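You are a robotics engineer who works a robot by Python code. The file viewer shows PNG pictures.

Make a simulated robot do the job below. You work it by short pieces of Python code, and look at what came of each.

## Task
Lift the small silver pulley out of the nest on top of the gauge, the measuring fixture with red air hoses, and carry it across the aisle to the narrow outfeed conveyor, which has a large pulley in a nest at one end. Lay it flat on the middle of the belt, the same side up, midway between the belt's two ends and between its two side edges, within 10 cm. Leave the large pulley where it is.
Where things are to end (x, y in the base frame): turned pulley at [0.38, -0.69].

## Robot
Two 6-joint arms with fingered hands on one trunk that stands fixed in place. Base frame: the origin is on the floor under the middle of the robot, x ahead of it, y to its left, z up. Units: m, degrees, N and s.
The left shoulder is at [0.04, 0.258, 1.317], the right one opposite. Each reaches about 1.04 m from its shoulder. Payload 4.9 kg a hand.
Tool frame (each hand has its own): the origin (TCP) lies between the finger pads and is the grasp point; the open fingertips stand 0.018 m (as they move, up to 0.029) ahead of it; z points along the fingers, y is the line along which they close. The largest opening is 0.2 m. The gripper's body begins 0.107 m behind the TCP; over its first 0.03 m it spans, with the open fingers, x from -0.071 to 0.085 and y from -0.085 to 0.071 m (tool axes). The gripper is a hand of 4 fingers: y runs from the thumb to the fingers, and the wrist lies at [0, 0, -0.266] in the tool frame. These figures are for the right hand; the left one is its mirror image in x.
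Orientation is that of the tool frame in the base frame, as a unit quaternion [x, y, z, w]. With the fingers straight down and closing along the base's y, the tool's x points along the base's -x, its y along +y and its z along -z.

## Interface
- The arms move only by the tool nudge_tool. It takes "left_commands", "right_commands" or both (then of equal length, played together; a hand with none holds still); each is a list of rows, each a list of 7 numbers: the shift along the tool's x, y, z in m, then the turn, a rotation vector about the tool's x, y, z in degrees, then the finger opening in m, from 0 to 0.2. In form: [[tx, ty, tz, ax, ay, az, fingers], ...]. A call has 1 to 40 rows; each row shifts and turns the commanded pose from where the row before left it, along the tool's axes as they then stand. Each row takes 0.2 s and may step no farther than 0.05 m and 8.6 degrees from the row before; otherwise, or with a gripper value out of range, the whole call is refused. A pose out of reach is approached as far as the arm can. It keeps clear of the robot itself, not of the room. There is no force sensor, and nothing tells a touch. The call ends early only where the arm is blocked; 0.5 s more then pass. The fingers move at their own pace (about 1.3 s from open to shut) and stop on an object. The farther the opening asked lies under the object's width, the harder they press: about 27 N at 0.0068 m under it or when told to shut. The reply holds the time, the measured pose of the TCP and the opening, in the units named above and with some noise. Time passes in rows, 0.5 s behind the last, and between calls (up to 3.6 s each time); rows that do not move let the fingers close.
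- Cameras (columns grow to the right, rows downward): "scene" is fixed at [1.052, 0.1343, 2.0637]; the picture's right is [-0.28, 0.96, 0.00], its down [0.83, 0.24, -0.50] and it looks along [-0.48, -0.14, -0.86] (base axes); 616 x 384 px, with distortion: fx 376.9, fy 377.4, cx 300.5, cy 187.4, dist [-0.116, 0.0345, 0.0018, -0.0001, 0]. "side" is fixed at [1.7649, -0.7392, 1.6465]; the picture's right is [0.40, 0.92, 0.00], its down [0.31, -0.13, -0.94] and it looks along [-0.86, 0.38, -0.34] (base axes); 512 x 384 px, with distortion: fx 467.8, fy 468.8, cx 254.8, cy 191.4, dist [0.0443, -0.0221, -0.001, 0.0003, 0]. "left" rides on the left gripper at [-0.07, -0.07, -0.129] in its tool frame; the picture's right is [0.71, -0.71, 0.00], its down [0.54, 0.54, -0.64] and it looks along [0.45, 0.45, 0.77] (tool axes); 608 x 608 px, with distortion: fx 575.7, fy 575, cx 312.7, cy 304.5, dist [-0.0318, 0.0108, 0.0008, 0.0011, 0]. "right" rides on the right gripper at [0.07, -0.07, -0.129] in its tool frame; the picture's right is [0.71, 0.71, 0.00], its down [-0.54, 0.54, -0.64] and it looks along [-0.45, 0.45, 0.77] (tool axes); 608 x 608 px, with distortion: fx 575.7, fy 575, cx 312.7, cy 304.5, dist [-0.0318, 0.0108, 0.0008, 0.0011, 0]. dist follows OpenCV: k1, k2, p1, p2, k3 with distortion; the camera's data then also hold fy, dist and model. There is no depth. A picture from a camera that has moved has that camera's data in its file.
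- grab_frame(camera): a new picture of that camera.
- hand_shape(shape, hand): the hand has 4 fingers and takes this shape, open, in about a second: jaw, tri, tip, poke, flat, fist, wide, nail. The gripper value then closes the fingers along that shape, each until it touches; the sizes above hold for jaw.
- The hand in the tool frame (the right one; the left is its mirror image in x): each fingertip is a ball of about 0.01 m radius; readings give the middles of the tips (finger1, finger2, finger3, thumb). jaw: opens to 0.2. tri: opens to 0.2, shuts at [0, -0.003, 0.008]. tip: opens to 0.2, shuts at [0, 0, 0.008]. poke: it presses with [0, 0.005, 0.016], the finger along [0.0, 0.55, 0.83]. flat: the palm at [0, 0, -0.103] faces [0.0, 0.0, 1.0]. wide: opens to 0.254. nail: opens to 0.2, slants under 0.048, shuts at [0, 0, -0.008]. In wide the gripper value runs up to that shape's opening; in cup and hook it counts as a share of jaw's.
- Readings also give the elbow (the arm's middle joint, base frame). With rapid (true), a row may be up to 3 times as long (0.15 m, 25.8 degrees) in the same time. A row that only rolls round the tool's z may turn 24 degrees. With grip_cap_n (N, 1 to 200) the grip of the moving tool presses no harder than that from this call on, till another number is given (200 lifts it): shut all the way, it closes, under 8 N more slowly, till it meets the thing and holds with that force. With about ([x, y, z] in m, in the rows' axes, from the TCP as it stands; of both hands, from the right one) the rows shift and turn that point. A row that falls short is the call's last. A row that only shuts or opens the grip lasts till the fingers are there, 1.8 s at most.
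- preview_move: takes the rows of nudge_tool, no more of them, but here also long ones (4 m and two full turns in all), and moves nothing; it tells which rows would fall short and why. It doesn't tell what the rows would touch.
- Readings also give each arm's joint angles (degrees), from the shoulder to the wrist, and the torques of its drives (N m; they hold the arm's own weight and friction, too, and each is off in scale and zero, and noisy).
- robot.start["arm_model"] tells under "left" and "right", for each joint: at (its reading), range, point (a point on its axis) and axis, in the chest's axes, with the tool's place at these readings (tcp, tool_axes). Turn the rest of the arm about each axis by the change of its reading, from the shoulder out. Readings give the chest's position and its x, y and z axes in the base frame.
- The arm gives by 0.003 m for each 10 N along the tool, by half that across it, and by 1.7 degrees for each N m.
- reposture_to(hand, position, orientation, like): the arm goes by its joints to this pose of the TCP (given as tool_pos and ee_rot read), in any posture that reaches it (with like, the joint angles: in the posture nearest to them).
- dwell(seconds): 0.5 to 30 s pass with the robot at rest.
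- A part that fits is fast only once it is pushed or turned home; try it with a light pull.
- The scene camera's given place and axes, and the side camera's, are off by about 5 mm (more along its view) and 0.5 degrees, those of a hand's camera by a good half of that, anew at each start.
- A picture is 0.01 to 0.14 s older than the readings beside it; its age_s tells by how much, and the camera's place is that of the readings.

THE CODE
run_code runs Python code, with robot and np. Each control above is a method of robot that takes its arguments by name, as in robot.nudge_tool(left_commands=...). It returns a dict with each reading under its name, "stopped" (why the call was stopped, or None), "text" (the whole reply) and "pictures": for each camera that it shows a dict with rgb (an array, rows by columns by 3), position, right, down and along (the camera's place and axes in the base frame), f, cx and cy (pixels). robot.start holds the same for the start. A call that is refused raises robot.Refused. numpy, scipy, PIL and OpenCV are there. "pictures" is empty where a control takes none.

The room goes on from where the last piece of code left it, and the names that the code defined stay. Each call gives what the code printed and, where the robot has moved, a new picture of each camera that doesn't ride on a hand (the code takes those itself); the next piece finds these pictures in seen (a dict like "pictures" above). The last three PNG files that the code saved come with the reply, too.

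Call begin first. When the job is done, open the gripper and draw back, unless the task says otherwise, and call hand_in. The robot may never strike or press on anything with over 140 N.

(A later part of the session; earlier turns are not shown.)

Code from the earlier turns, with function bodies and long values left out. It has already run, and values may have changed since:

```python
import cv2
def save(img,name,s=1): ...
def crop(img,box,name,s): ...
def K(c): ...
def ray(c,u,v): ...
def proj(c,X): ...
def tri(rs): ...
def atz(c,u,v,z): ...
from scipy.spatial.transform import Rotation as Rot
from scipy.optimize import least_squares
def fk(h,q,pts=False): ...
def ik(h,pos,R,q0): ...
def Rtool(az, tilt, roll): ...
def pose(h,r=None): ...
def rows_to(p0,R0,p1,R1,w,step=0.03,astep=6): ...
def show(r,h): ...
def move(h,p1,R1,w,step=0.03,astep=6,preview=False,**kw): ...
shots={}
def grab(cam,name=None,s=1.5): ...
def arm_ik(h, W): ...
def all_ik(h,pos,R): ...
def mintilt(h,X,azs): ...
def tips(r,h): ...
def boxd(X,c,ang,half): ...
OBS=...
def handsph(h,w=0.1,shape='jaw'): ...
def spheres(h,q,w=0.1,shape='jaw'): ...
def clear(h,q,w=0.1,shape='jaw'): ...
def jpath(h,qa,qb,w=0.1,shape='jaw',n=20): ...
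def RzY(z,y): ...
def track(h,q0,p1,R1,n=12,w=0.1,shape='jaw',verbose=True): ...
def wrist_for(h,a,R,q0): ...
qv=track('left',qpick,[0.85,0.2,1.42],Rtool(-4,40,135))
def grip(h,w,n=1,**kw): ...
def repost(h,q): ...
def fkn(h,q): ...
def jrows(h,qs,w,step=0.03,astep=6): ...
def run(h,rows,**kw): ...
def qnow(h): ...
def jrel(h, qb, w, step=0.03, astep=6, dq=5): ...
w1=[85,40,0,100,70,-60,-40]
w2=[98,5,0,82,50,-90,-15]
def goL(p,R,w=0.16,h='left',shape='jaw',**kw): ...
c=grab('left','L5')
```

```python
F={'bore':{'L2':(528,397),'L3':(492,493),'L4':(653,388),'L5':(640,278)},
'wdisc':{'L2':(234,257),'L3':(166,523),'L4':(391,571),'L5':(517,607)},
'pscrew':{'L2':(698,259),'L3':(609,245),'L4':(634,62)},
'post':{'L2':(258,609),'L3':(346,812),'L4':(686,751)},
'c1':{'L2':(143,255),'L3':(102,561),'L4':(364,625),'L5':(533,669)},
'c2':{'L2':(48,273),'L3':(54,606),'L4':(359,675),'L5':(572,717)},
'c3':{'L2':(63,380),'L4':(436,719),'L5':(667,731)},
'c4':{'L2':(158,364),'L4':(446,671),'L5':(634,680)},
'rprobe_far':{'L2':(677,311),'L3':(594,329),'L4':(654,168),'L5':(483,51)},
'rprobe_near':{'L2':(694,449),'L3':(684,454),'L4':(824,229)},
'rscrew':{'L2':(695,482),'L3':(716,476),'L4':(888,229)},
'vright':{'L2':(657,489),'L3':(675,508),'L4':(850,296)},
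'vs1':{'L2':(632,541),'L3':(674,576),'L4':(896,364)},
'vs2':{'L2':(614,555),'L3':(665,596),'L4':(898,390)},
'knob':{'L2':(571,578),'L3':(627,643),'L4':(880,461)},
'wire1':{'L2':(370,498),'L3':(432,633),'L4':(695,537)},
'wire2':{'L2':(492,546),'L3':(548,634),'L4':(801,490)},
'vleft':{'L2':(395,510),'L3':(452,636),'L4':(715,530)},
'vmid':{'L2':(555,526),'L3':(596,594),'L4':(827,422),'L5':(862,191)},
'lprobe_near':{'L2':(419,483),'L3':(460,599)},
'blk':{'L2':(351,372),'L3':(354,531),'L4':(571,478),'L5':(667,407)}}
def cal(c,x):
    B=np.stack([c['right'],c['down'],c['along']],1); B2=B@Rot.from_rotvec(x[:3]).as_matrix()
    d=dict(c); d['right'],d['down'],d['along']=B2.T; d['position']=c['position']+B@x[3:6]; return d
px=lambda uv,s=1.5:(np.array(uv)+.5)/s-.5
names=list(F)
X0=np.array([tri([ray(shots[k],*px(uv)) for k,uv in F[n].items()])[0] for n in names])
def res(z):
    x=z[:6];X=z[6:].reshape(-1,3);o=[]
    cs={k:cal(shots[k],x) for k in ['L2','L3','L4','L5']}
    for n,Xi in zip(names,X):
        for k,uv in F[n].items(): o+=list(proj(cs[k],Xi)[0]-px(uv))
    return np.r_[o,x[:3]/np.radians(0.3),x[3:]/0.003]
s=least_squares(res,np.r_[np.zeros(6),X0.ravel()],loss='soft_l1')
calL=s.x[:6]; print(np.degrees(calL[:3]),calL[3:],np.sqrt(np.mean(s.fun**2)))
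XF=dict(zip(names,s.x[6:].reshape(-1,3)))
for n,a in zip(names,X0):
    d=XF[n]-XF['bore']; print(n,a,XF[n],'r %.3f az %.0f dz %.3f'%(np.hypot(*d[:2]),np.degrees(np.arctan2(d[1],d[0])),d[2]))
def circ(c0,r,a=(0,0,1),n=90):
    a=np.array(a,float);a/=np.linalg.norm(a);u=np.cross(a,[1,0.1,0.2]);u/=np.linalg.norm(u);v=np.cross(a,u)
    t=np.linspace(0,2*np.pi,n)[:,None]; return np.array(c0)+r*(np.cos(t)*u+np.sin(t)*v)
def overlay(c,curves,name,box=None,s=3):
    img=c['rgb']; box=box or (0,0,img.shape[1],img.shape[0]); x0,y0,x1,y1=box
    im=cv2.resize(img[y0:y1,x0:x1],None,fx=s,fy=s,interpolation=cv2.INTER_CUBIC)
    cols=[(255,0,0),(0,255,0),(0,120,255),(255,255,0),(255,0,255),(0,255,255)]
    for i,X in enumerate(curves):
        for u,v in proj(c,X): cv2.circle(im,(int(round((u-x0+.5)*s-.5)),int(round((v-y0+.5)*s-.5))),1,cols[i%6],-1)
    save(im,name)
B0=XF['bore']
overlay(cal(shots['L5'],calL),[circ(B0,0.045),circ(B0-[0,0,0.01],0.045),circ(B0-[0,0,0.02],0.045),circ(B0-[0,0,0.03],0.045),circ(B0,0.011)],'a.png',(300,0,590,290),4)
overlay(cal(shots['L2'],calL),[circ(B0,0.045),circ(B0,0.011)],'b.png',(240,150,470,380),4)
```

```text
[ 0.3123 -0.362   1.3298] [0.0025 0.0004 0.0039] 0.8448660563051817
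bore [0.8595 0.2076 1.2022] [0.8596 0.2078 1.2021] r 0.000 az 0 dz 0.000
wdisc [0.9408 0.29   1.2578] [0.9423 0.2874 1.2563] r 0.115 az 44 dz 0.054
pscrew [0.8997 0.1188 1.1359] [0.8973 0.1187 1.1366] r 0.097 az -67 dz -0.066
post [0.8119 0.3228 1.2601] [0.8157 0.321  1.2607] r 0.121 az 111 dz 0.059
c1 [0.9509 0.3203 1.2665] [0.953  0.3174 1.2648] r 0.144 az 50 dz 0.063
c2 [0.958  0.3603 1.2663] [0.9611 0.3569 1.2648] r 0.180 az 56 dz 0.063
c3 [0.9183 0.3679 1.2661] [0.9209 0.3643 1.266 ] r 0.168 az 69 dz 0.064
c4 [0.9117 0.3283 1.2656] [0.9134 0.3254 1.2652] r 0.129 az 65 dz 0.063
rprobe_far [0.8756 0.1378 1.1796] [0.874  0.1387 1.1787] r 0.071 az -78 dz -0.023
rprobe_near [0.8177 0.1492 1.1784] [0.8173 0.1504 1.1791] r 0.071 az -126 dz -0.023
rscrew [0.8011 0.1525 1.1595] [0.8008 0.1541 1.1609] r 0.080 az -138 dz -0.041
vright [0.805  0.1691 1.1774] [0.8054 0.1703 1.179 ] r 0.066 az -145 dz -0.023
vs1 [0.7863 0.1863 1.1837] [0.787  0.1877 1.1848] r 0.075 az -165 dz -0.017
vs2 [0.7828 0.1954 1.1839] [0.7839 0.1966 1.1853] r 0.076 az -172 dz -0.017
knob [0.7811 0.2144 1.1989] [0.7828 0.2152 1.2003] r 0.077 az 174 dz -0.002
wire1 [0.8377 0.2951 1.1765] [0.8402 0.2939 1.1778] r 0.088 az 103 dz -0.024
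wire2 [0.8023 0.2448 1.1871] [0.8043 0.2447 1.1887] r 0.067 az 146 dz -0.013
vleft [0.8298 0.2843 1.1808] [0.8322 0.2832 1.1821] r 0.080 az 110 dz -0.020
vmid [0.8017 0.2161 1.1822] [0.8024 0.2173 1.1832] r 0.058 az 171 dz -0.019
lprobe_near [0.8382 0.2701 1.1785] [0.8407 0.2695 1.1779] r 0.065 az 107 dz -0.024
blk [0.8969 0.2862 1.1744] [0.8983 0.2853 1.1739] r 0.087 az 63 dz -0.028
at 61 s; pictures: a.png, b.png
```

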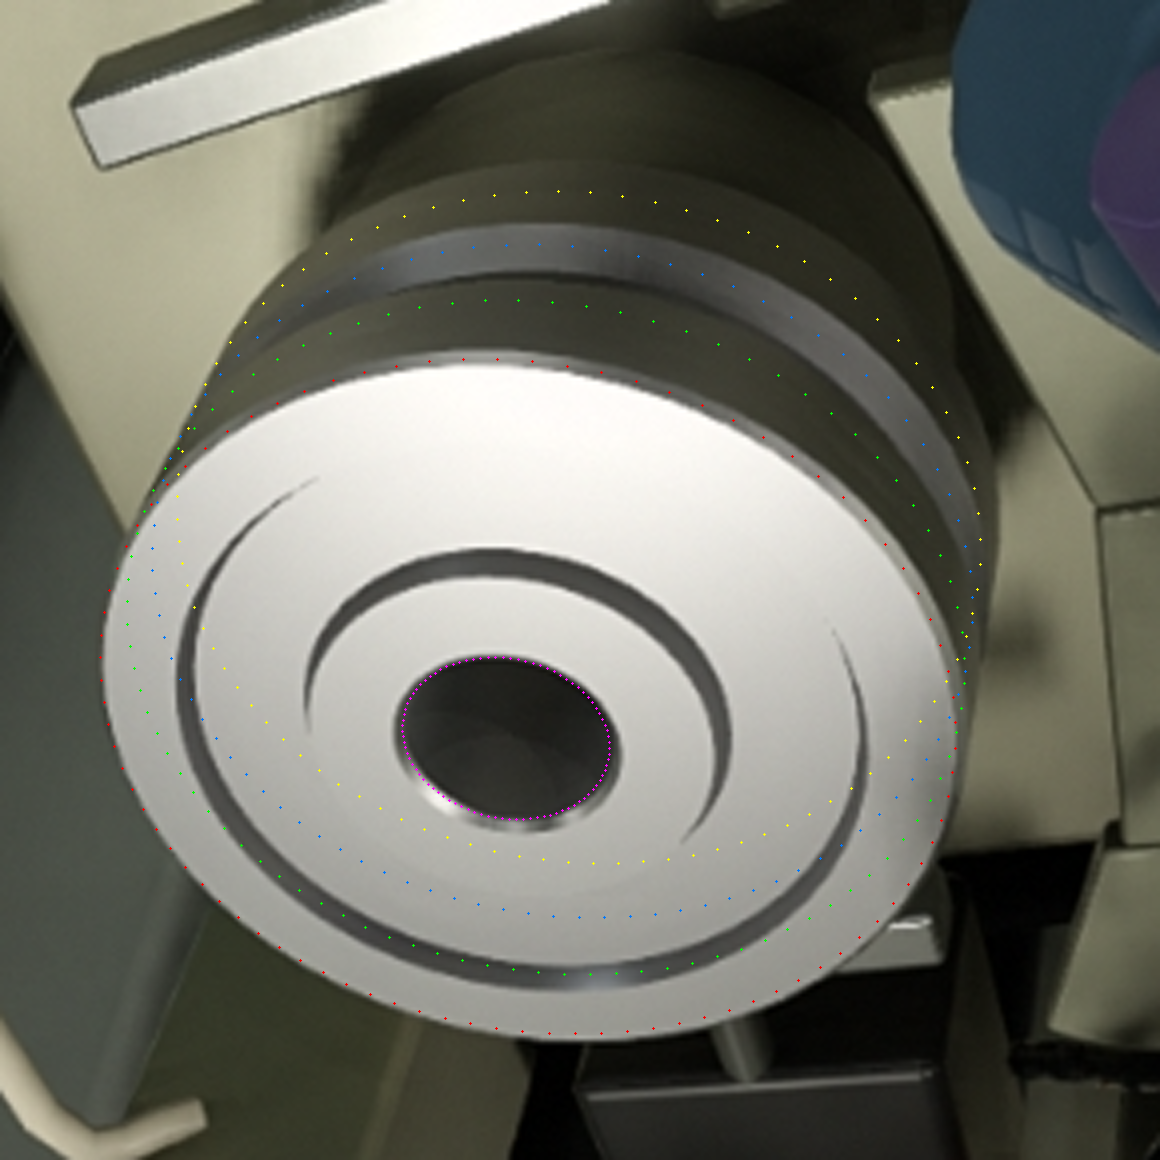

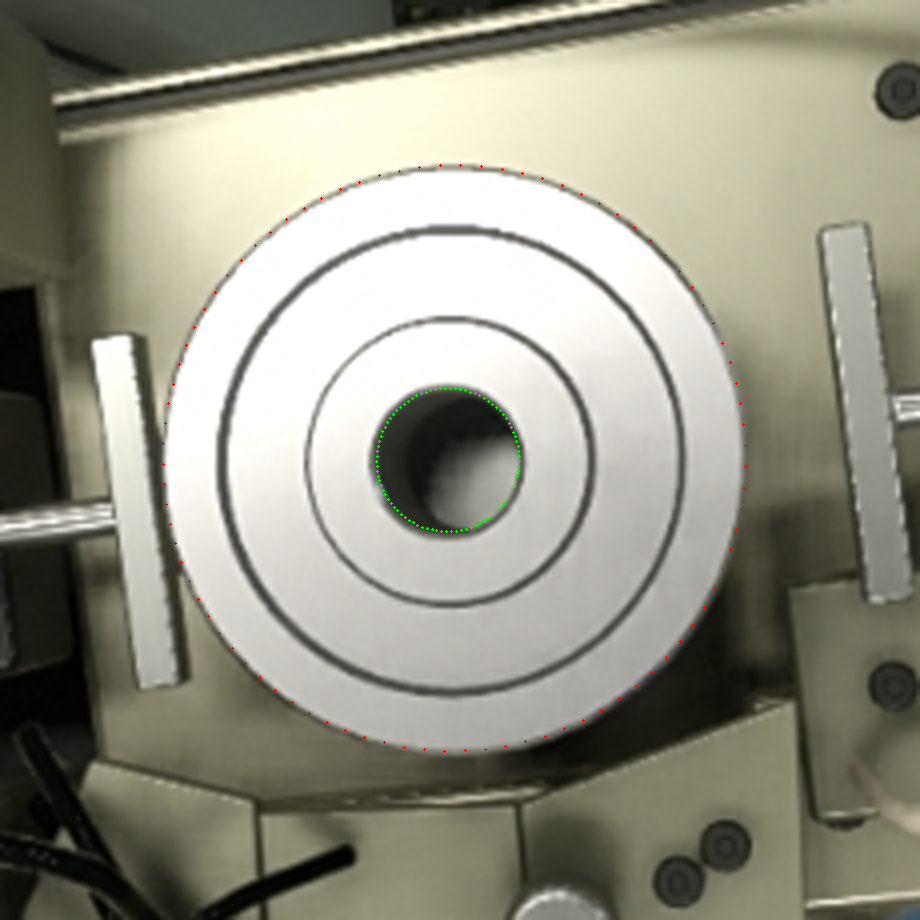

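```python
CL={k:cal(shots[k],calL) for k in ['L2','L3','L4','L5']}
F2={'blk_near':{'L2':(526,713),'L3':(665,783)},'blk_far':{'L2':(517,631),'L3':(612,707)},
's1':{'L2':(491,714),'L3':(636,789)},'s2':{'L2':(551,653),'L3':(659,713)},'barL':{'L2':(411,750),'L3':(596,837)},
'low':{'L2':(362,703),'L3':(548,795)},'barcorner':{'L2':(385,728),'L3':(563,823)},'vleftnear':{'L2':(385,673),'L3':(543,790)},
'rs2':{'L2':(818,503),'L3':(856,438)}}
for n in F2:
    X,e=tri([ray(CL[k],*px(uv)) for k,uv in F2[n].items()]); d=X-B0
    print(n,X,'r %.3f az %.0f dz %.3f'%(np.hypot(*d[:2]),np.degrees(np.arctan2(d[1],d[0])),d[2]),round(e[0],4))
def ortho(c,z,cx,cy,half=0.19,res=0.0004):
    n=int(2*half/res); g=np.linspace(half,-half,n); XX,YY=np.meshgrid(g,g,indexing='ij')
    Pp=np.stack([cx+XX.ravel(),cy+YY.ravel(),np.full(n*n,z)],1); uv=proj(c,Pp).astype(np.float32).reshape(n,n,2)
    im=cv2.remap(c['rgb'],uv[...,0],uv[...,1],cv2.INTER_CUBIC); m=n//2
    for r_ in [0.045,0.055,0.147]: cv2.circle(im,(m,m),int(r_/res),(255,0,0),1)
    for az in range(0,360,15):
        a=np.radians(az); u=int(m-0.147/res*np.sin(a)); v=int(m-0.147/res*np.cos(a)); cv2.circle(im,(u,v),3,(255,255,0),-1); cv2.putText(im,str(az),(u+4,v),0,0.45,(255,255,0),1)
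    return im
save(ortho(CL['L2'],1.178,B0[0],B0[1]),'a.png'); save(ortho(CL['L3'],1.178,B0[0],B0[1]),'b.png')
```

```text
blk_near [0.731  0.253  1.1946] r 0.136 az 161 dz -0.008 0.0013
blk_far [0.7664 0.2455 1.1931] r 0.100 az 158 dz -0.009 0.0005
s1 [0.7332 0.2699 1.1875] r 0.141 az 154 dz -0.015 0.0006
s2 [0.7515 0.2356 1.1873] r 0.112 az 166 dz -0.015 0.0008
barL [0.7207 0.3185 1.1675] r 0.178 az 141 dz -0.035 0.0008
low [0.7399 0.3501 1.1307] r 0.186 az 130 dz -0.071 0.0009
barcorner [0.7339 0.3283 1.165 ] r 0.174 az 136 dz -0.037 0.0004
vleftnear [0.7574 0.3158 1.1736] r 0.149 az 133 dz -0.028 0.004
rs2 [0.7757 0.1076 1.1619] r 0.131 az -130 dz -0.040 0.0008
at 61 s; pictures: a.png, b.png
```

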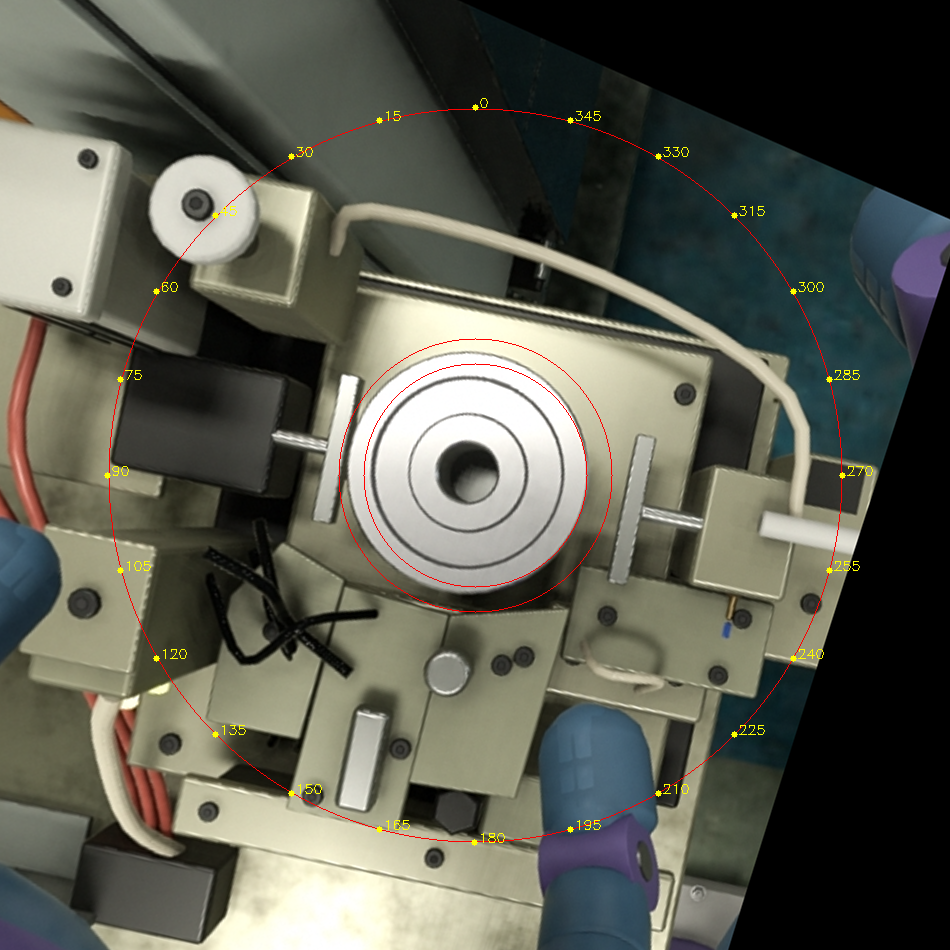

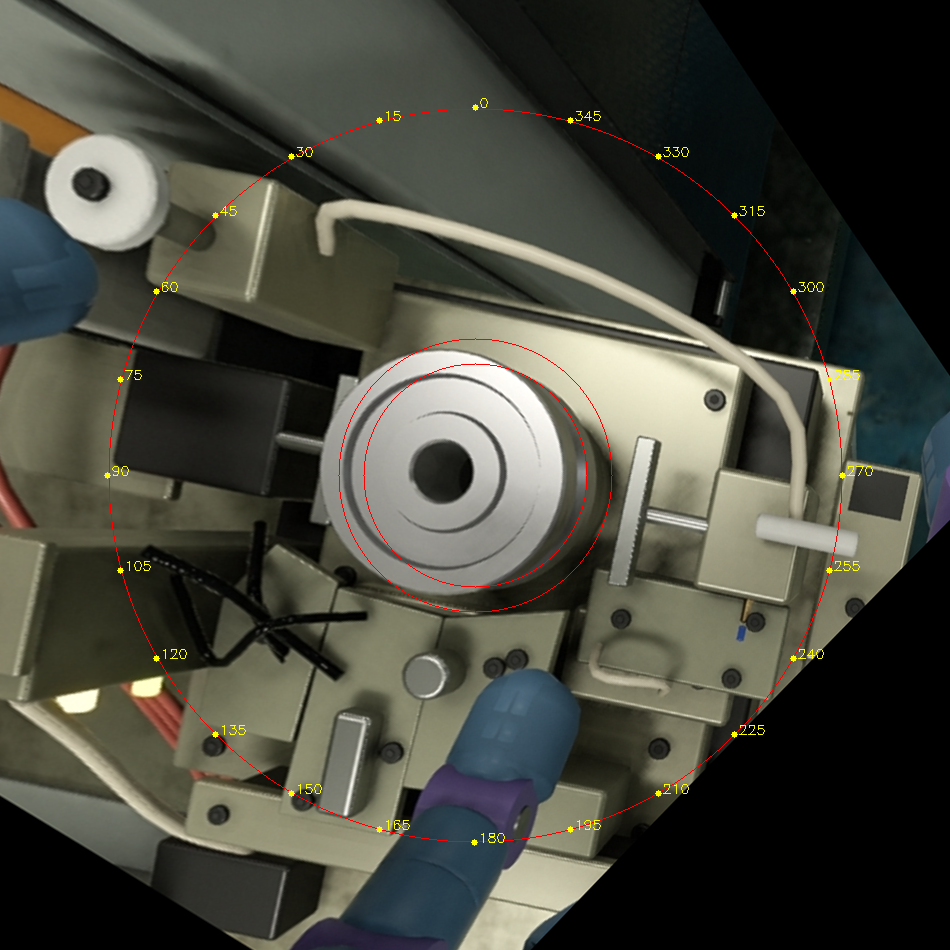

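```python
r=goL([0.84,0.18,1.42],Rtool(0,38,60),0.13)
def Rlook(az,tilt=0,laz=0):
    # right hand, camera heading az (for fingers straight down), then leaned by tilt toward laz
    R=Rtool(0,0,0); a0=np.degrees(np.arctan2(*(R@np.array([-.45,.45,0]))[[1,0]]))
    R=Rot.from_euler('z',az-a0,degrees=True).as_matrix()@R
    ax=np.array([np.sin(np.radians(laz)),-np.cos(np.radians(laz)),0])
    return Rot.from_rotvec(ax*np.radians(tilt)).as_matrix()@R
q=qnow('right')
for p,R in [([0.42,-0.55,1.22],Rlook(-50)),([0.45,-0.6,1.15],Rlook(60)),([0.52,-0.68,1.15],Rlook(170))]:
    q=track('right',q,p,R,w=0.2)
```

```text
track end [  87.   -7.    0.   55.   44. -133.   83.] err 0.0000 maxstep 2 {'gauge': 0.05, 'posts': 0.03, 'trunk': 0.04, 'head': 0.14}
left t 62.3 stopped None pos [0.8397 0.1781 1.42  ] z [ 0.6093 -0.0001 -0.793 ] y [0.6846 0.5048 0.5259] w 0.1296 q [87.8, -7.3, 0.0, 54.5, 43.9, -132.7, 83.5] tq [41.89, 0.26, -0.59, 10.78, -0.28, 0.8, 0.07]
track end [  24.   90.    0.  107. -144.  150.  142.] err 0.0060 maxstep 21 {'trunk': 0.15}
track end [  13.   90.    0.   99. -135.  131.   37.] err 0.0069 maxstep 9 {}
track end [-21. 122.   0.  76. -81.  91. -74.] err 0.0000 maxstep 17 {}
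at 62 s; pictures: scene, side
```

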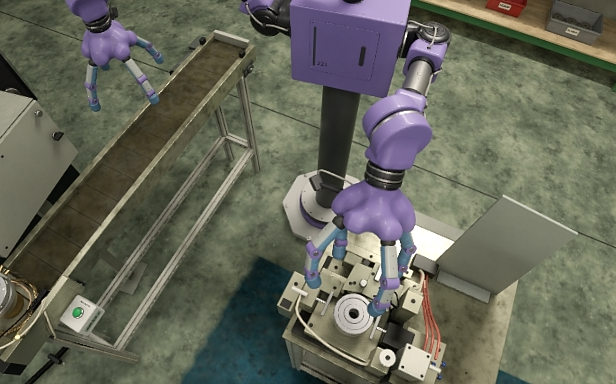

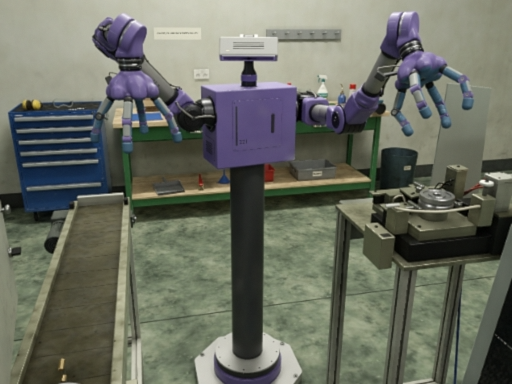

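```python
goR=lambda p,R,w=0.2,**kw: goL(p,R,w,h='right',**kw)
r=goR([0.52,-0.57,1.25],Rlook(90),astep=8)
r=goR([0.56,-0.58,1.18],Rlook(200),astep=8); grab('right','R1')
r=goR([0.58,-0.74,1.15],Rlook(160),astep=8); grab('right','R2')
r=goR([0.52,-0.70,1.08],Rlook(170),astep=8); grab('right','R3')
```

```text
track end [-12. 133.   0.  87. -75.  96.  13.] err 0.0000 maxstep 6 {'trunk': 0.14}
right t 64.6 stopped None pos [ 0.5193 -0.57    1.2488] z [-0.0015  0.0037 -1.    ] y [-0.7106  0.7036  0.0037] w 0.199 q [-12.1, 133.2, 0.0, 86.6, -75.3, 96.5, 12.9] tq [17.61, 15.15, 0.71, -11.58, -0.1, 0.1, 0.08]
track end [-24. 136.   0.  82. -67.  85. -96.] err 0.0000 maxstep 9 {'trunk': 0.14}
right t 67.8 stopped None pos [ 0.5608 -0.5799  1.1812] z [ 0.002  -0.0004 -1.    ] y [-0.4237 -0.9058 -0.0004] w 0.199 q [-24.0, 135.7, 0.0, 82.0, -66.9, 85.2, -95.5] tq [20.08, 15.19, 0.81, -11.8, -0.08, 0.15, 0.09]
track end [-46. 133.   0.  48. -59.  93. -82.] err 0.0000 maxstep 4 {'trunk': 0.15, 'cab': 0.14}
right t 69.4 stopped None pos [ 0.5788 -0.7423  1.149 ] z [ 0.0022  0.0034 -1.    ] y [-0.907  -0.4212 -0.0034] w 0.199 q [-45.5, 133.1, 0.0, 48.2, -59.2, 92.9, -82.4] tq [22.93, 14.22, 0.86, -13.15, -0.24, 0.04, 0.12]
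track end [-29. 120.   0.  75. -78.  83. -73.] err 0.0000 maxstep 3 {'conv': 0.12, 'trunk': 0.15, 'cab': 0.14}
right t 70.6 stopped None pos [ 0.5213 -0.6991  1.0821] z [-0.0001 -0.0045 -1.    ] y [-0.8194 -0.5732  0.0026] w 0.199 q [-28.7, 120.3, 0.0, 74.8, -77.8, 82.5, -72.5] tq [18.3, 17.82, 0.97, -9.55, -0.2, 0.2, 0.07]
at 71 s; pictures: scene, side, R1.png, R2.png, R3.png
```

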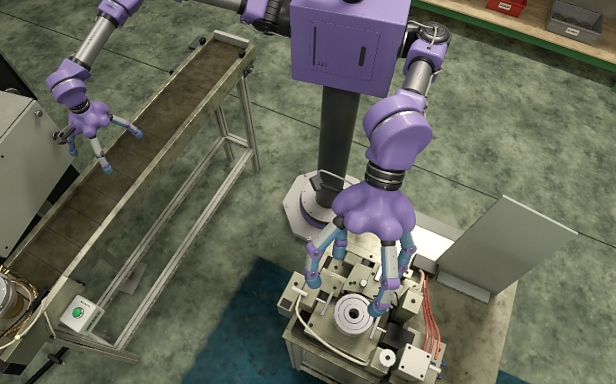

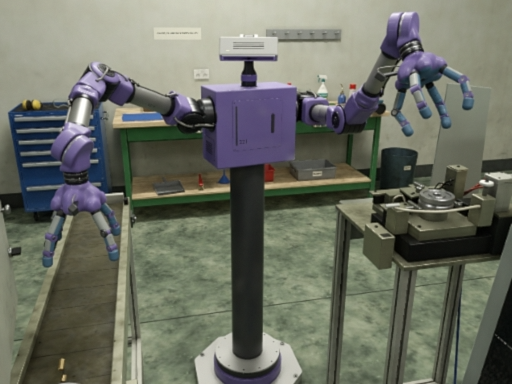

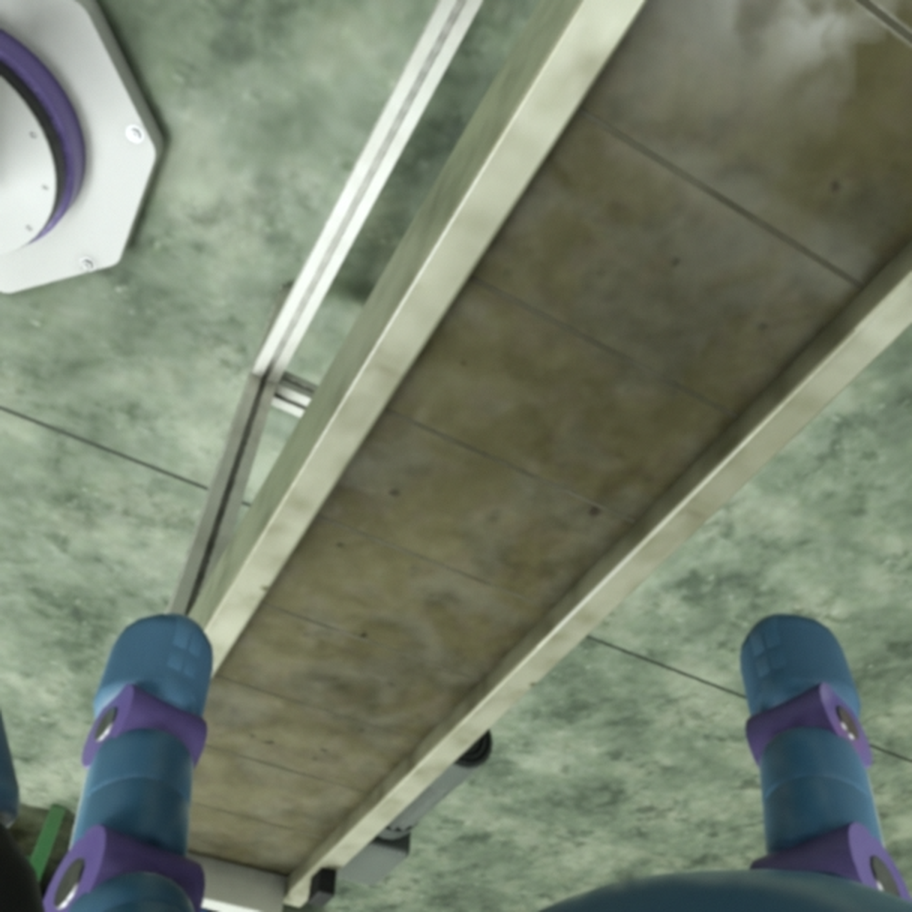

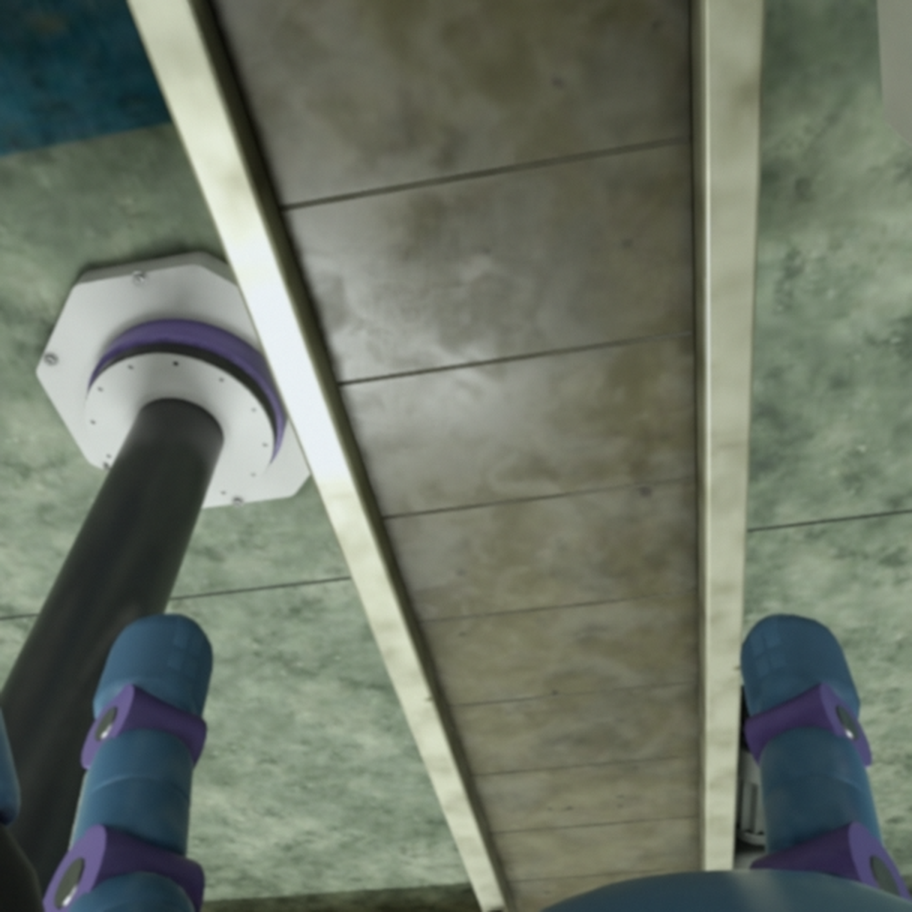

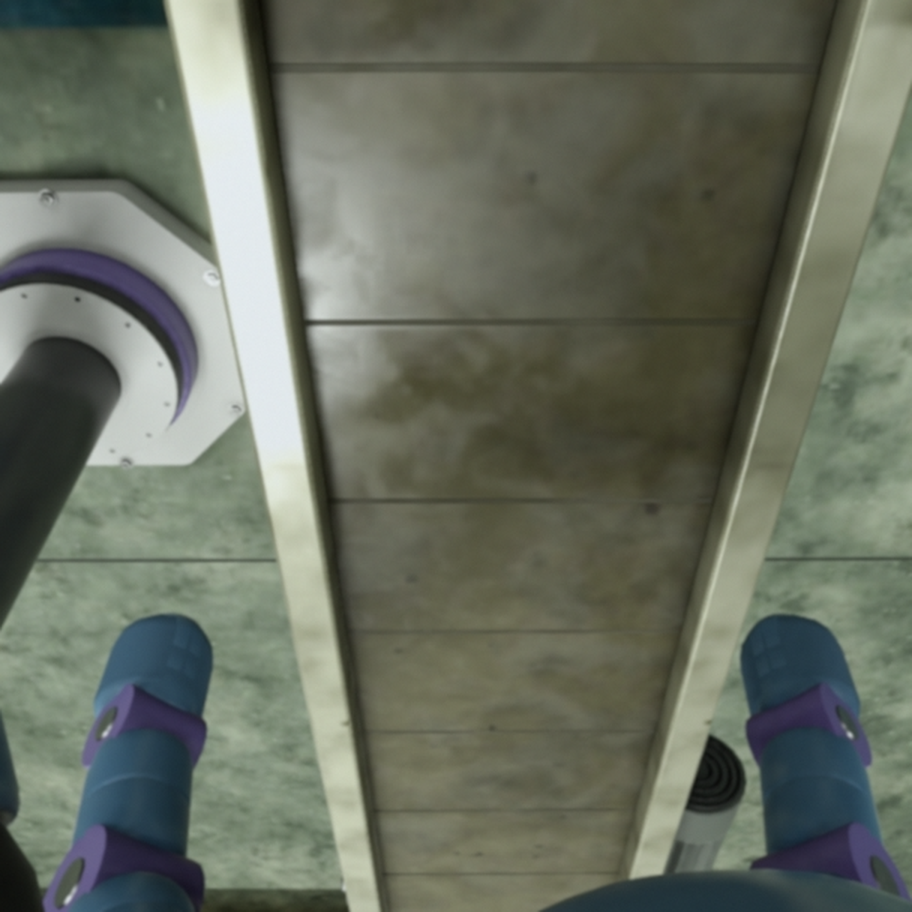

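```python
FB={'a':{'R1':(594,511),'R2':(645,492),'R3':(652,508)},
'b':{'R1':(363,634),'R2':(554,692),'R3':(492,728)},
'c':{'R1':(835,186),'R2':(627,243),'R3':(708,194)},
'd':{'R1':(395,492),'R2':(461,573),'R3':(411,578)},
'e':{'R1':(341,544),'R2':(463,633),'R3':(399,651)},
'railspot':{'R1':(264,589),'R2':(429,699),'R3':(345,722)},
'railspot2':{'R1':(533,684),'R2':(739,666),'R3':(708,721)},
'bolt':{'R1':(135,133),'R3':(236,409)}}
for n in FB:
    X,e=tri([ray(shots[k],*px(uv)) for k,uv in FB[n].items()]); print(n,X,np.round(e,4))
for z in [0.90]:
  for uv in [(273,68),(815,68),(306,322),(755,322),(332,499),(714,500),(352,630),(683,630)]:
    print(uv,atz(shots['R3'],*px(uv),z))
```

```text
a [ 0.3169 -0.7537  0.9047] [0.     0.0012 0.0012]
b [ 0.1424 -0.6467  0.9031] [0.0004 0.001  0.0007]
c [ 0.5301 -0.763   0.9712] [0.0448 0.0255 0.0218]
d [ 0.2886 -0.6279  0.9042] [0.0003 0.0014 0.0011]
e [ 0.2299 -0.6075  0.9034] [0.0006 0.0009 0.0003]
railspot [ 0.188  -0.5663  0.9196] [0.0005 0.001  0.0015]
railspot2 [ 0.1503 -0.7788  0.9197] [0.0008 0.0007 0.0014]
bolt [ 0.3248 -0.4413  0.7012] [0.0647 0.0647]
(273, 68) [ 0.5446 -0.6358  0.9   ]
(815, 68) [ 0.5124 -0.818   0.9   ]
(306, 322) [ 0.4461 -0.6179  0.9   ]
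(755, 322) [ 0.4132 -0.8009  0.9   ]
(332, 499) [ 0.348  -0.6012  0.9   ]
(714, 500) [ 0.314  -0.7845  0.9   ]
(352, 630) [ 0.2493 -0.5847  0.9   ]
(683, 630) [ 0.2156 -0.7679  0.9   ]
at 71 s; pictures: none, as the robot has not moved
```

```python
OBS['conv']=((0.45,-0.713,0.46),-10.0,(0.78,0.117,0.46))
for tilt in [0,4,8,12]:
    for x in np.arange(0.37,0.5,0.005):
        y=-0.696-(x-0.38)*0.176
        R=Rtool(180,tilt,0); W=np.array([x,y,0.922])-R[:,2]*0.2737
        a=[s for s in arm_ik('right',W) if s[1]<84]
        if a: print('tilt',tilt,'x',round(x,3),'y',round(y,3),np.round(a[0])); break
Rx=lambda a: Rot.from_euler('x',a,degrees=True).as_matrix()
Rz=lambda a: Rot.from_euler('z',a,degrees=True).as_matrix()
Ry=lambda a: Rot.from_euler('y',a,degrees=True).as_matrix()
Rpick=Rtool(-2,14,0)
ppick=np.array([B0[0],B0[1],B0[2]-0.007])-0.008*Rpick[:,2]
qpk,e=ik('left',ppick,Rpick,[83,-4,0,33,44,-126,135]); print('pick',np.round(qpk),e)
q=track('left',qpk,ppick+[0,0,0.12],Rtool(-2,24,0),shape='tip')
q=track('left',q,[0.78,0.14,1.45],Rx(-30)@Rtool(-2,30,0),shape='tip')
HC=np.array([0.58,0.0,1.45])
q1L=track('left',q,HC,Rx(-90)@Rpick,shape='tip')
for yv in [(1,0,1),(1,0,-1),(-1,0,1),(-1,0,-1)]:
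    R=RzY([0,1,0],yv); print(yv,'cam',R@[.07,-.07,0],[np.round(s) for s in all_ik('right',HC,R)])
```

```text
tilt 0 x 0.45 y -0.708 [-9. 83. 83.]
tilt 4 x 0.435 y -0.706 [-5. 79. 83.]
tilt 8 x 0.415 y -0.702 [-6. 80. 84.]
tilt 12 x 0.395 y -0.699 [-8. 81. 84.]
pick [  89.   -4.    0.   23.   41. -121.  133.] 9.881460263586808e-16
track end [  91.   -4.    0.   36.   46. -129.  138.] err 0.0000 maxstep 2 {'panel': 0.12, 'table': 0.13, 'gauge': -0.03, 'posts': -0.04, 'trunk': 0.05, 'head': 0.14}
track end [  86.    0.    0.   61.   86. -144.  172.] err 0.0087 maxstep 4 {'panel': 0.11, 'gauge': 0.06, 'posts': 0.05, 'trunk': 0.05, 'head': 0.14}
track end [ 44.   1.   0. 107. 112. -94. 172.] err 0.0580 maxstep 5 {'panel': 0.04, 'table': 0.08, 'gauge': 0.12, 'posts': 0.15, 'trunk': 0.06, 'col': 0.15}
(1, 0, 1) cam [-0.099  0.     0.   ] [array([  53.,    1.,    0.,   98., -124.,  109.,  161.]), array([  53.,    1.,    0.,   98.,  126., -109.,   51.])]
(1, 0, -1) cam [0.    0.    0.099] [array([  53.,    1.,    0.,   98., -124.,  109., -109.]), array([  53.,    1.,    0.,   98.,  126., -109.,  141.])]
(-1, 0, 1) cam [-0.     0.    -0.099] [array([  53.,    1.,    0.,   98., -124.,  109.,   71.]), array([  53.,    1.,    0.,   98.,  126., -109.,  -39.])]
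(-1, 0, -1) cam [ 0.099  0.    -0.   ] [array([  53.,    1.,    0.,   98., -124.,  109.,  -19.]), array([  53.,    1.,    0.,   98.,  126., -109., -129.])]
at 71 s; pictures: none, as the robot has not moved
```

```python
Rpick=Rtool(-2,14,180)
qpk,e=ik('left',ppick,Rpick,[83,-4,0,33,44,-126,-45]); print('pick',np.round(qpk),e)
q=track('left',qpk,ppick+[0,0,0.12],Rtool(-2,24,180),shape='tip')
q=track('left',q,[0.78,0.08,1.42],Rx(-30)@Rtool(-2,30,180),shape='tip')
HC=np.array([0.55,-0.06,1.45])
RL1=Rx(-90)@Rpick
q1L=track('left',q,HC,RL1,shape='tip')
RR1=RzY([0,1,0],(-1,0,-1))
q1R,e=ik('right',HC,RR1,[53,1,0,98,-124,109,-19]); print(np.round(q1R),e)
print('H2')
HC2=np.array([0.68,0.0,1.47])
RR2=Rz(-45)@RR1
q2R=track('right',q1R,HC2,RR2)
qb=track('left',q1L,HC+[-0.03,0.12,0],RL1,shape='tip')
for sgn in (1,-1):
    RL2=RzY([1,-1,0],(sgn,sgn,0)); print('cam',RL2@[-.07,-.07,0])
    qq=track('left',qb,HC2-0.13*RL2[:,2],RL2,shape='tip')
    qq=track('left',qq,HC2,RL2,shape='tip')
print('R way')
wpR=[qnow('right'),[-5,112,0,88,-95,105,-60],[18,90,0,92,-118,105,-45],[40,50,0,98,-125,100,-30]]
qpre,e=ik('right',HC-[0,0.18,0],RR1,q1R); wpR.append(qpre); print(np.round(qpre),e)
for a,b in zip(wpR[:-1],wpR[1:]): jpath('right',a,b,w=0.13)
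```

```text
pick [  89.   -4.    0.   23.   41. -121.  -47.] 4.722117194119243e-16
track end [  91.   -4.    0.   36.   46. -129.  -42.] err 0.0000 maxstep 2 {'panel': 0.12, 'table': 0.13, 'gauge': -0.03, 'posts': -0.04, 'trunk': 0.05, 'head': 0.14}
track end [  82.   -6.    0.   67.   81. -143.   -5.] err 0.0000 maxstep 4 {'panel': 0.12, 'gauge': 0.06, 'posts': 0.04, 'trunk': 0.05, 'head': 0.14}
track end [  45.  -15.    0.  115.   99. -111.   13.] err 0.0000 maxstep 7 {'panel': 0.13, 'table': 0.08, 'gauge': 0.14, 'trunk': 0.02, 'col': 0.12}
[  50.   12.    0.  103. -111.  106.  -15.] 3.053526591599979e-16
H2
track end [  49.  -10.    0.  110. -164.   92.   -1.] err 0.0284 maxstep 7 {'trunk': 0.03, 'col': 0.13}
track end [ 43.  17.   0. 121. 119. -92.  11.] err 0.0000 maxstep 3 {'panel': 0.11, 'table': 0.09, 'trunk': 0.02, 'col': 0.12}
cam [-0.0495 -0.0495  0.07  ]
track end [ 45.   8.   0. 129.  81. -98. 119.] err 0.0000 maxstep 10 {'panel': 0.11, 'table': 0.11, 'gauge': 0.1, 'trunk': 0.07}
track end [ 49. -16.   0. 113.  62. -97. 101.] err 0.0000 maxstep 3 {'table': 0.08, 'gauge': 0.1, 'trunk': 0.02, 'col': 0.12}
cam [ 0.0495  0.0495 -0.07  ]
track end [ 45.   8.   0. 129.  81. -98. -61.] err 0.0000 maxstep 8 {'panel': 0.11, 'table': 0.11, 'gauge': 0.11, 'trunk': 0.07}
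track end [ 49. -16.   0. 113.  62. -97. -79.] err 0.0000 maxstep 3 {'table': 0.08, 'gauge': 0.1, 'trunk': 0.02, 'col': 0.12}
R way
[ 50.  39.   0.  92. -85. 108. -28.] 3.0751993453650214e-16
to [ 0.478 -0.62   1.172] z [-0.01  0.1  -0.99] dev 0.00 sink 0.00 {'conv': 0.14, 'trunk': 0.17, 'head': 0.2, 'cab': 0.19}
to [ 0.545 -0.626  1.203] z [ 0.36  0.09 -0.93] dev 0.01 sink 0.00 {'trunk': 0.17}
to [ 0.677 -0.369  1.282] z [ 0.61  0.59 -0.53] dev 0.03 sink 0.00 {'conv': 0.17, 'trunk': 0.15}
to [ 0.55 -0.24  1.45] z [ 0.  1. -0.] dev 0.03 sink 0.00 {'conv': 0.17, 'trunk': 0.14}
at 71 s; pictures: none, as the robot has not moved
```

```python
HC=np.array([0.57,-0.02,1.45]); HC2=np.array([0.71,0.0,1.47])
q=track('left',qpk,ppick+[0,0,0.12],Rtool(-2,24,180),shape='tip')
q=track('left',q,[0.78,0.08,1.42],Rx(-30)@Rtool(-2,30,180),shape='tip')
q1L=track('left',q,HC,RL1,shape='tip')
for nm,yv,q7 in [('far',(-1,0,-1),-129),('up',(1,0,-1),141),('down',(-1,0,1),-39)]:
    print(nm)
    RR1=RzY([0,1,0],yv)
    q1R,e=ik('right',HC,RR1,[53,1,0,98,126,-109,q7]); print(np.round(q1R),e)
    RR2=Rz(-45)@RR1
    q2R=track('right',q1R,HC2,RR2)
    qq=track('right',q2R,HC2-0.2*RR2[:,2],RR2)
    qq=track('right',q2R,[0.62,-0.35,1.35],Rx(-20)@Rz(-20)@RR1)
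    qq=track('right',qq,[0.55,-0.62,1.08],Rx(-75)@RR1)
    qq=track('right',qq,[0.47,-0.71,0.98],Rx(-90)@RR1)
print('R way')
wpR=[qnow('right'),[0,112,0,85,-60,45,-60],[15,108,0,88,20,0,-80],[25,90,0,92,80,-40,-100],[40,55,0,95,125,-80,-120]]
RR1=RzY([0,1,0],(-1,0,-1))
qpre,e=ik('right',HC-[0,0.18,0],RR1,[53,1,0,98,126,-109,-129]); wpR.append(qpre); print(np.round(qpre),e)
for a,b in zip(wpR[:-1],wpR[1:]): jpath('right',a,b,w=0.13)
```

```text
track end [  91.   -4.    0.   36.   46. -129.  -42.] err 0.0000 maxstep 2 {'panel': 0.12, 'table': 0.13, 'gauge': -0.03, 'posts': -0.04, 'trunk': 0.05, 'head': 0.14}
track end [  82.   -6.    0.   67.   81. -143.   -5.] err 0.0000 maxstep 4 {'panel': 0.12, 'gauge': 0.06, 'posts': 0.04, 'trunk': 0.05, 'head': 0.14}
track end [  47.   -5.    0.  112.  106. -104.   10.] err 0.0000 maxstep 7 {'panel': 0.1, 'table': 0.08, 'gauge': 0.14, 'trunk': 0.04, 'col': 0.14}
far
[  52.    5.    0.  100.  129. -108. -128.] 7.021528580363108e-16
track end [  51.  -14.    0.  107.   62.  -93. -126.] err 0.0000 maxstep 7 {'trunk': 0.02, 'col': 0.12}
track end [  42.   31.    0.  131.   90.  -81. -105.] err 0.0000 maxstep 7 {'trunk': 0.03, 'col': 0.13}
track end [  45.   51.    0.   88.  148. -109. -150.] err 0.0000 maxstep 9 {'trunk': 0.04, 'col': 0.14}
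track end [  37.   56.    0.   73.  139. -164. -158.] err 0.0131 maxstep 8 {'conv': 0.12}
track end [  24.   61.    0.   77.  117. -151. -172.] err 0.0499 maxstep 5 {'conv': 0.05}
up
[  52.    5.    0.  100.  129. -108.  142.] 4.882400617262722e-16
track end [ 51. -14.   0. 107.  62. -93. 144.] err 0.0000 maxstep 7 {'trunk': 0.02, 'col': 0.12}
track end [ 42.  31.   0. 131.  90. -81. 165.] err 0.0000 maxstep 7 {'trunk': 0.03, 'col': 0.13}
track end [  45.   51.    0.   88.  148. -109.  120.] err 0.0000 maxstep 9 {'trunk': 0.04, 'col': 0.14}
track end [  37.   56.    0.   73.  139. -164.  112.] err 0.0131 maxstep 8 {'conv': 0.12}
track end [   6.   76.    0.   81.  113. -114.   74.] err 0.0000 maxstep 5 {'conv': 0.04}
down
[  52.    5.    0.  100.  129. -108.  -38.] 4.770934920781511e-16
track end [ 51. -14.   0. 107.  62. -93. -36.] err 0.0000 maxstep 7 {'trunk': 0.02, 'col': 0.12}
track end [ 42.  31.   0. 131.  90. -81. -15.] err 0.0000 maxstep 7 {'trunk': 0.03, 'col': 0.13}
track end [  45.   51.    0.   88.  148. -109.  -60.] err 0.0000 maxstep 9 {'trunk': 0.04, 'col': 0.14}
track end [  37.   56.    0.   73.  139. -164.  -68.] err 0.0131 maxstep 8 {'conv': 0.12}
track end [   6.   76.    0.   81.  113. -114. -106.] err 0.0000 maxstep 5 {'conv': 0.04, 'cab': 0.13}
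R way
[  52.   32.    0.   92.  156. -108. -137.] 2.6471826331794434e-16
to [ 0.682 -0.628  1.332] z [ 0.81  0.15 -0.56] dev 0.03 sink 0.00 {'conv': 0.14, 'trunk': 0.17, 'head': 0.2, 'cab': 0.19}
to [ 0.677 -0.666  1.625] z [ 0.96 -0.03  0.27] dev 0.05 sink 0.00 {'trunk': 0.17}
to [ 0.691 -0.695  1.465] z [ 0.98 -0.17 -0.13] dev 0.05 sink 0.00 {'trunk': 0.18, 'cab': 0.17}
to [ 0.685 -0.375  1.369] z [ 0.67  0.71 -0.23] dev 0.05 sink 0.01 {'conv': 0.19, 'trunk': 0.16, 'cab': 0.19}
to [ 0.57 -0.2   1.45] z [-0.  1. -0.] dev 0.02 sink 0.00 {'conv': 0.18, 'trunk': 0.12}
at 71 s; pictures: none, as the robot has not moved
```

```python
r=run('right',jrel('right',wpR[1],0.13))
r=run('right',jrel('right',[10,110,0,87,-20,20,-70],0.13))
r=run('right',jrel('right',[17,106,0,89,0,-25,-85],0.13,dq=8))
if qnow('right')[5]<0:
    r=run('right',jrel('right',wpR[3],0.13))
    for i in range(2):
        if qnow('right')[1]>91:
            q=qnow('right'); q[1]=89.5
            r=run('right',jrel('right',q,0.13))
```

```text
right t 73.8 stopped None pos [ 0.6823 -0.6265  1.334 ] z [ 0.8125  0.1488 -0.5637] y [-0.4337 -0.492  -0.7549] w 0.13 q [0.2, 112.2, 0.0, 85.2, -60.0, 45.2, -59.7] tq [15.24, 19.79, 1.26, -6.23, 0.16, -0.83, 0.0]
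right t 76.0 stopped None pos [ 0.6968 -0.6071  1.5364] z [0.9804 0.1969 0.0109] y [ 0.0485 -0.1871 -0.9811] w 0.13 q [9.9, 109.8, 0.0, 87.1, -20.7, 20.0, -69.7] tq [13.8, 19.45, 0.53, -6.4, 0.14, -0.61, 0.08]
right t 78.4 stopped None pos [ 0.6401 -0.7512  1.6602] z [ 0.8407 -0.3526  0.411 ] y [ 0.2612 -0.4008 -0.8782] w 0.13 q [17.7, 105.3, 0.0, 88.9, 0.1, -24.5, -86.3] tq [12.82, 19.76, 0.26, -3.39, -0.61, -0.32, 0.13]
right t 82.6 stopped None pos [ 0.6923 -0.6918  1.4665] z [ 0.9774 -0.1677 -0.1287] y [ 0.0498  0.7742 -0.6309] w 0.13 q [20.1, 95.4, 0.0, 92.0, 80.6, -34.5, -97.6] tq [14.52, 18.18, 0.79, -1.24, -0.55, 1.07, -0.03]
right t 83.4 stopped None pos [ 0.7077 -0.6826  1.424 ] z [ 0.9825 -0.1203 -0.1419] y [ 0.0227  0.8348 -0.5502] w 0.13 q [20.6, 88.7, 0.0, 91.9, 80.6, -34.9, -98.2] tq [15.72, 19.46, 0.48, 0.91, -0.42, 1.21, 0.08]
at 83 s; pictures: scene, side
```

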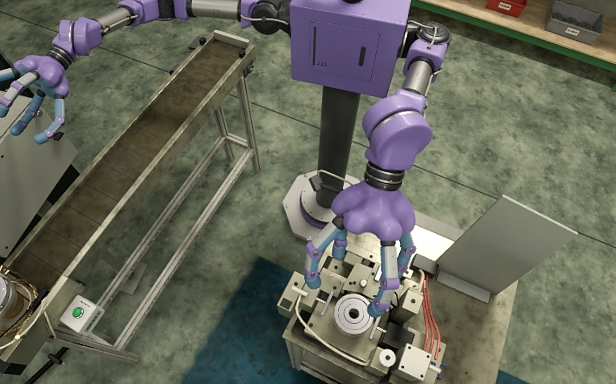

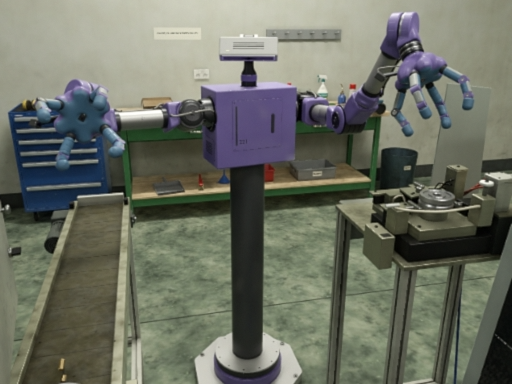

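```python
q=qnow('right'); q[1]=72; q[0]+=3
r=run('right',jrel('right',q,0.13))
if qnow('right')[1]<80:
    r=run('right',jrel('right',wpR[4],0.13))
    qpre,e=ik('right',HC-[0,0.16,0],RR1,qpre); print(np.round(qpre))
    jpath('right',qnow('right'),qpre)
    r=run('right',jrel('right',qpre,0.13))
    grab('right','R4')
```

```text
right t 84.8 stopped None pos [ 0.7483 -0.6246  1.3508] z [ 0.9945  0.0191 -0.1032] y [-0.0506  0.9487 -0.312 ] w 0.13 q [23.7, 71.9, 0.0, 92.0, 80.1, -35.1, -97.8] tq [17.2, 17.91, 0.72, 5.25, -0.15, 1.47, 0.04]
right t 87.6 stopped None pos [ 0.6858 -0.3751  1.3708] z [ 0.6682  0.7052 -0.2371] y [-0.7352  0.577  -0.3558] w 0.13 q [40.5, 54.9, 0.0, 94.9, 124.9, -80.5, -119.5] tq [20.91, 11.42, 1.24, 6.58, 0.51, 1.33, 0.06]
[  52.   29.    0.   93.  153. -107. -136.]
to [ 0.57 -0.18  1.45] z [ 0.  1. -0.] dev 0.02 sink 0.00 {'conv': 0.17, 'trunk': 0.12}
right t 90.4 stopped None pos [ 0.5688 -0.181   1.4484] z [-0.0049  1.      0.0066] y [-0.7049  0.0012 -0.7093] w 0.13 q [51.4, 29.4, 0.0, 93.4, 153.8, -106.9, -136.9] tq [25.37, 5.26, 1.48, 7.68, 0.77, 1.26, 0.06]
at 90 s; pictures: scene, side, R4.png
```

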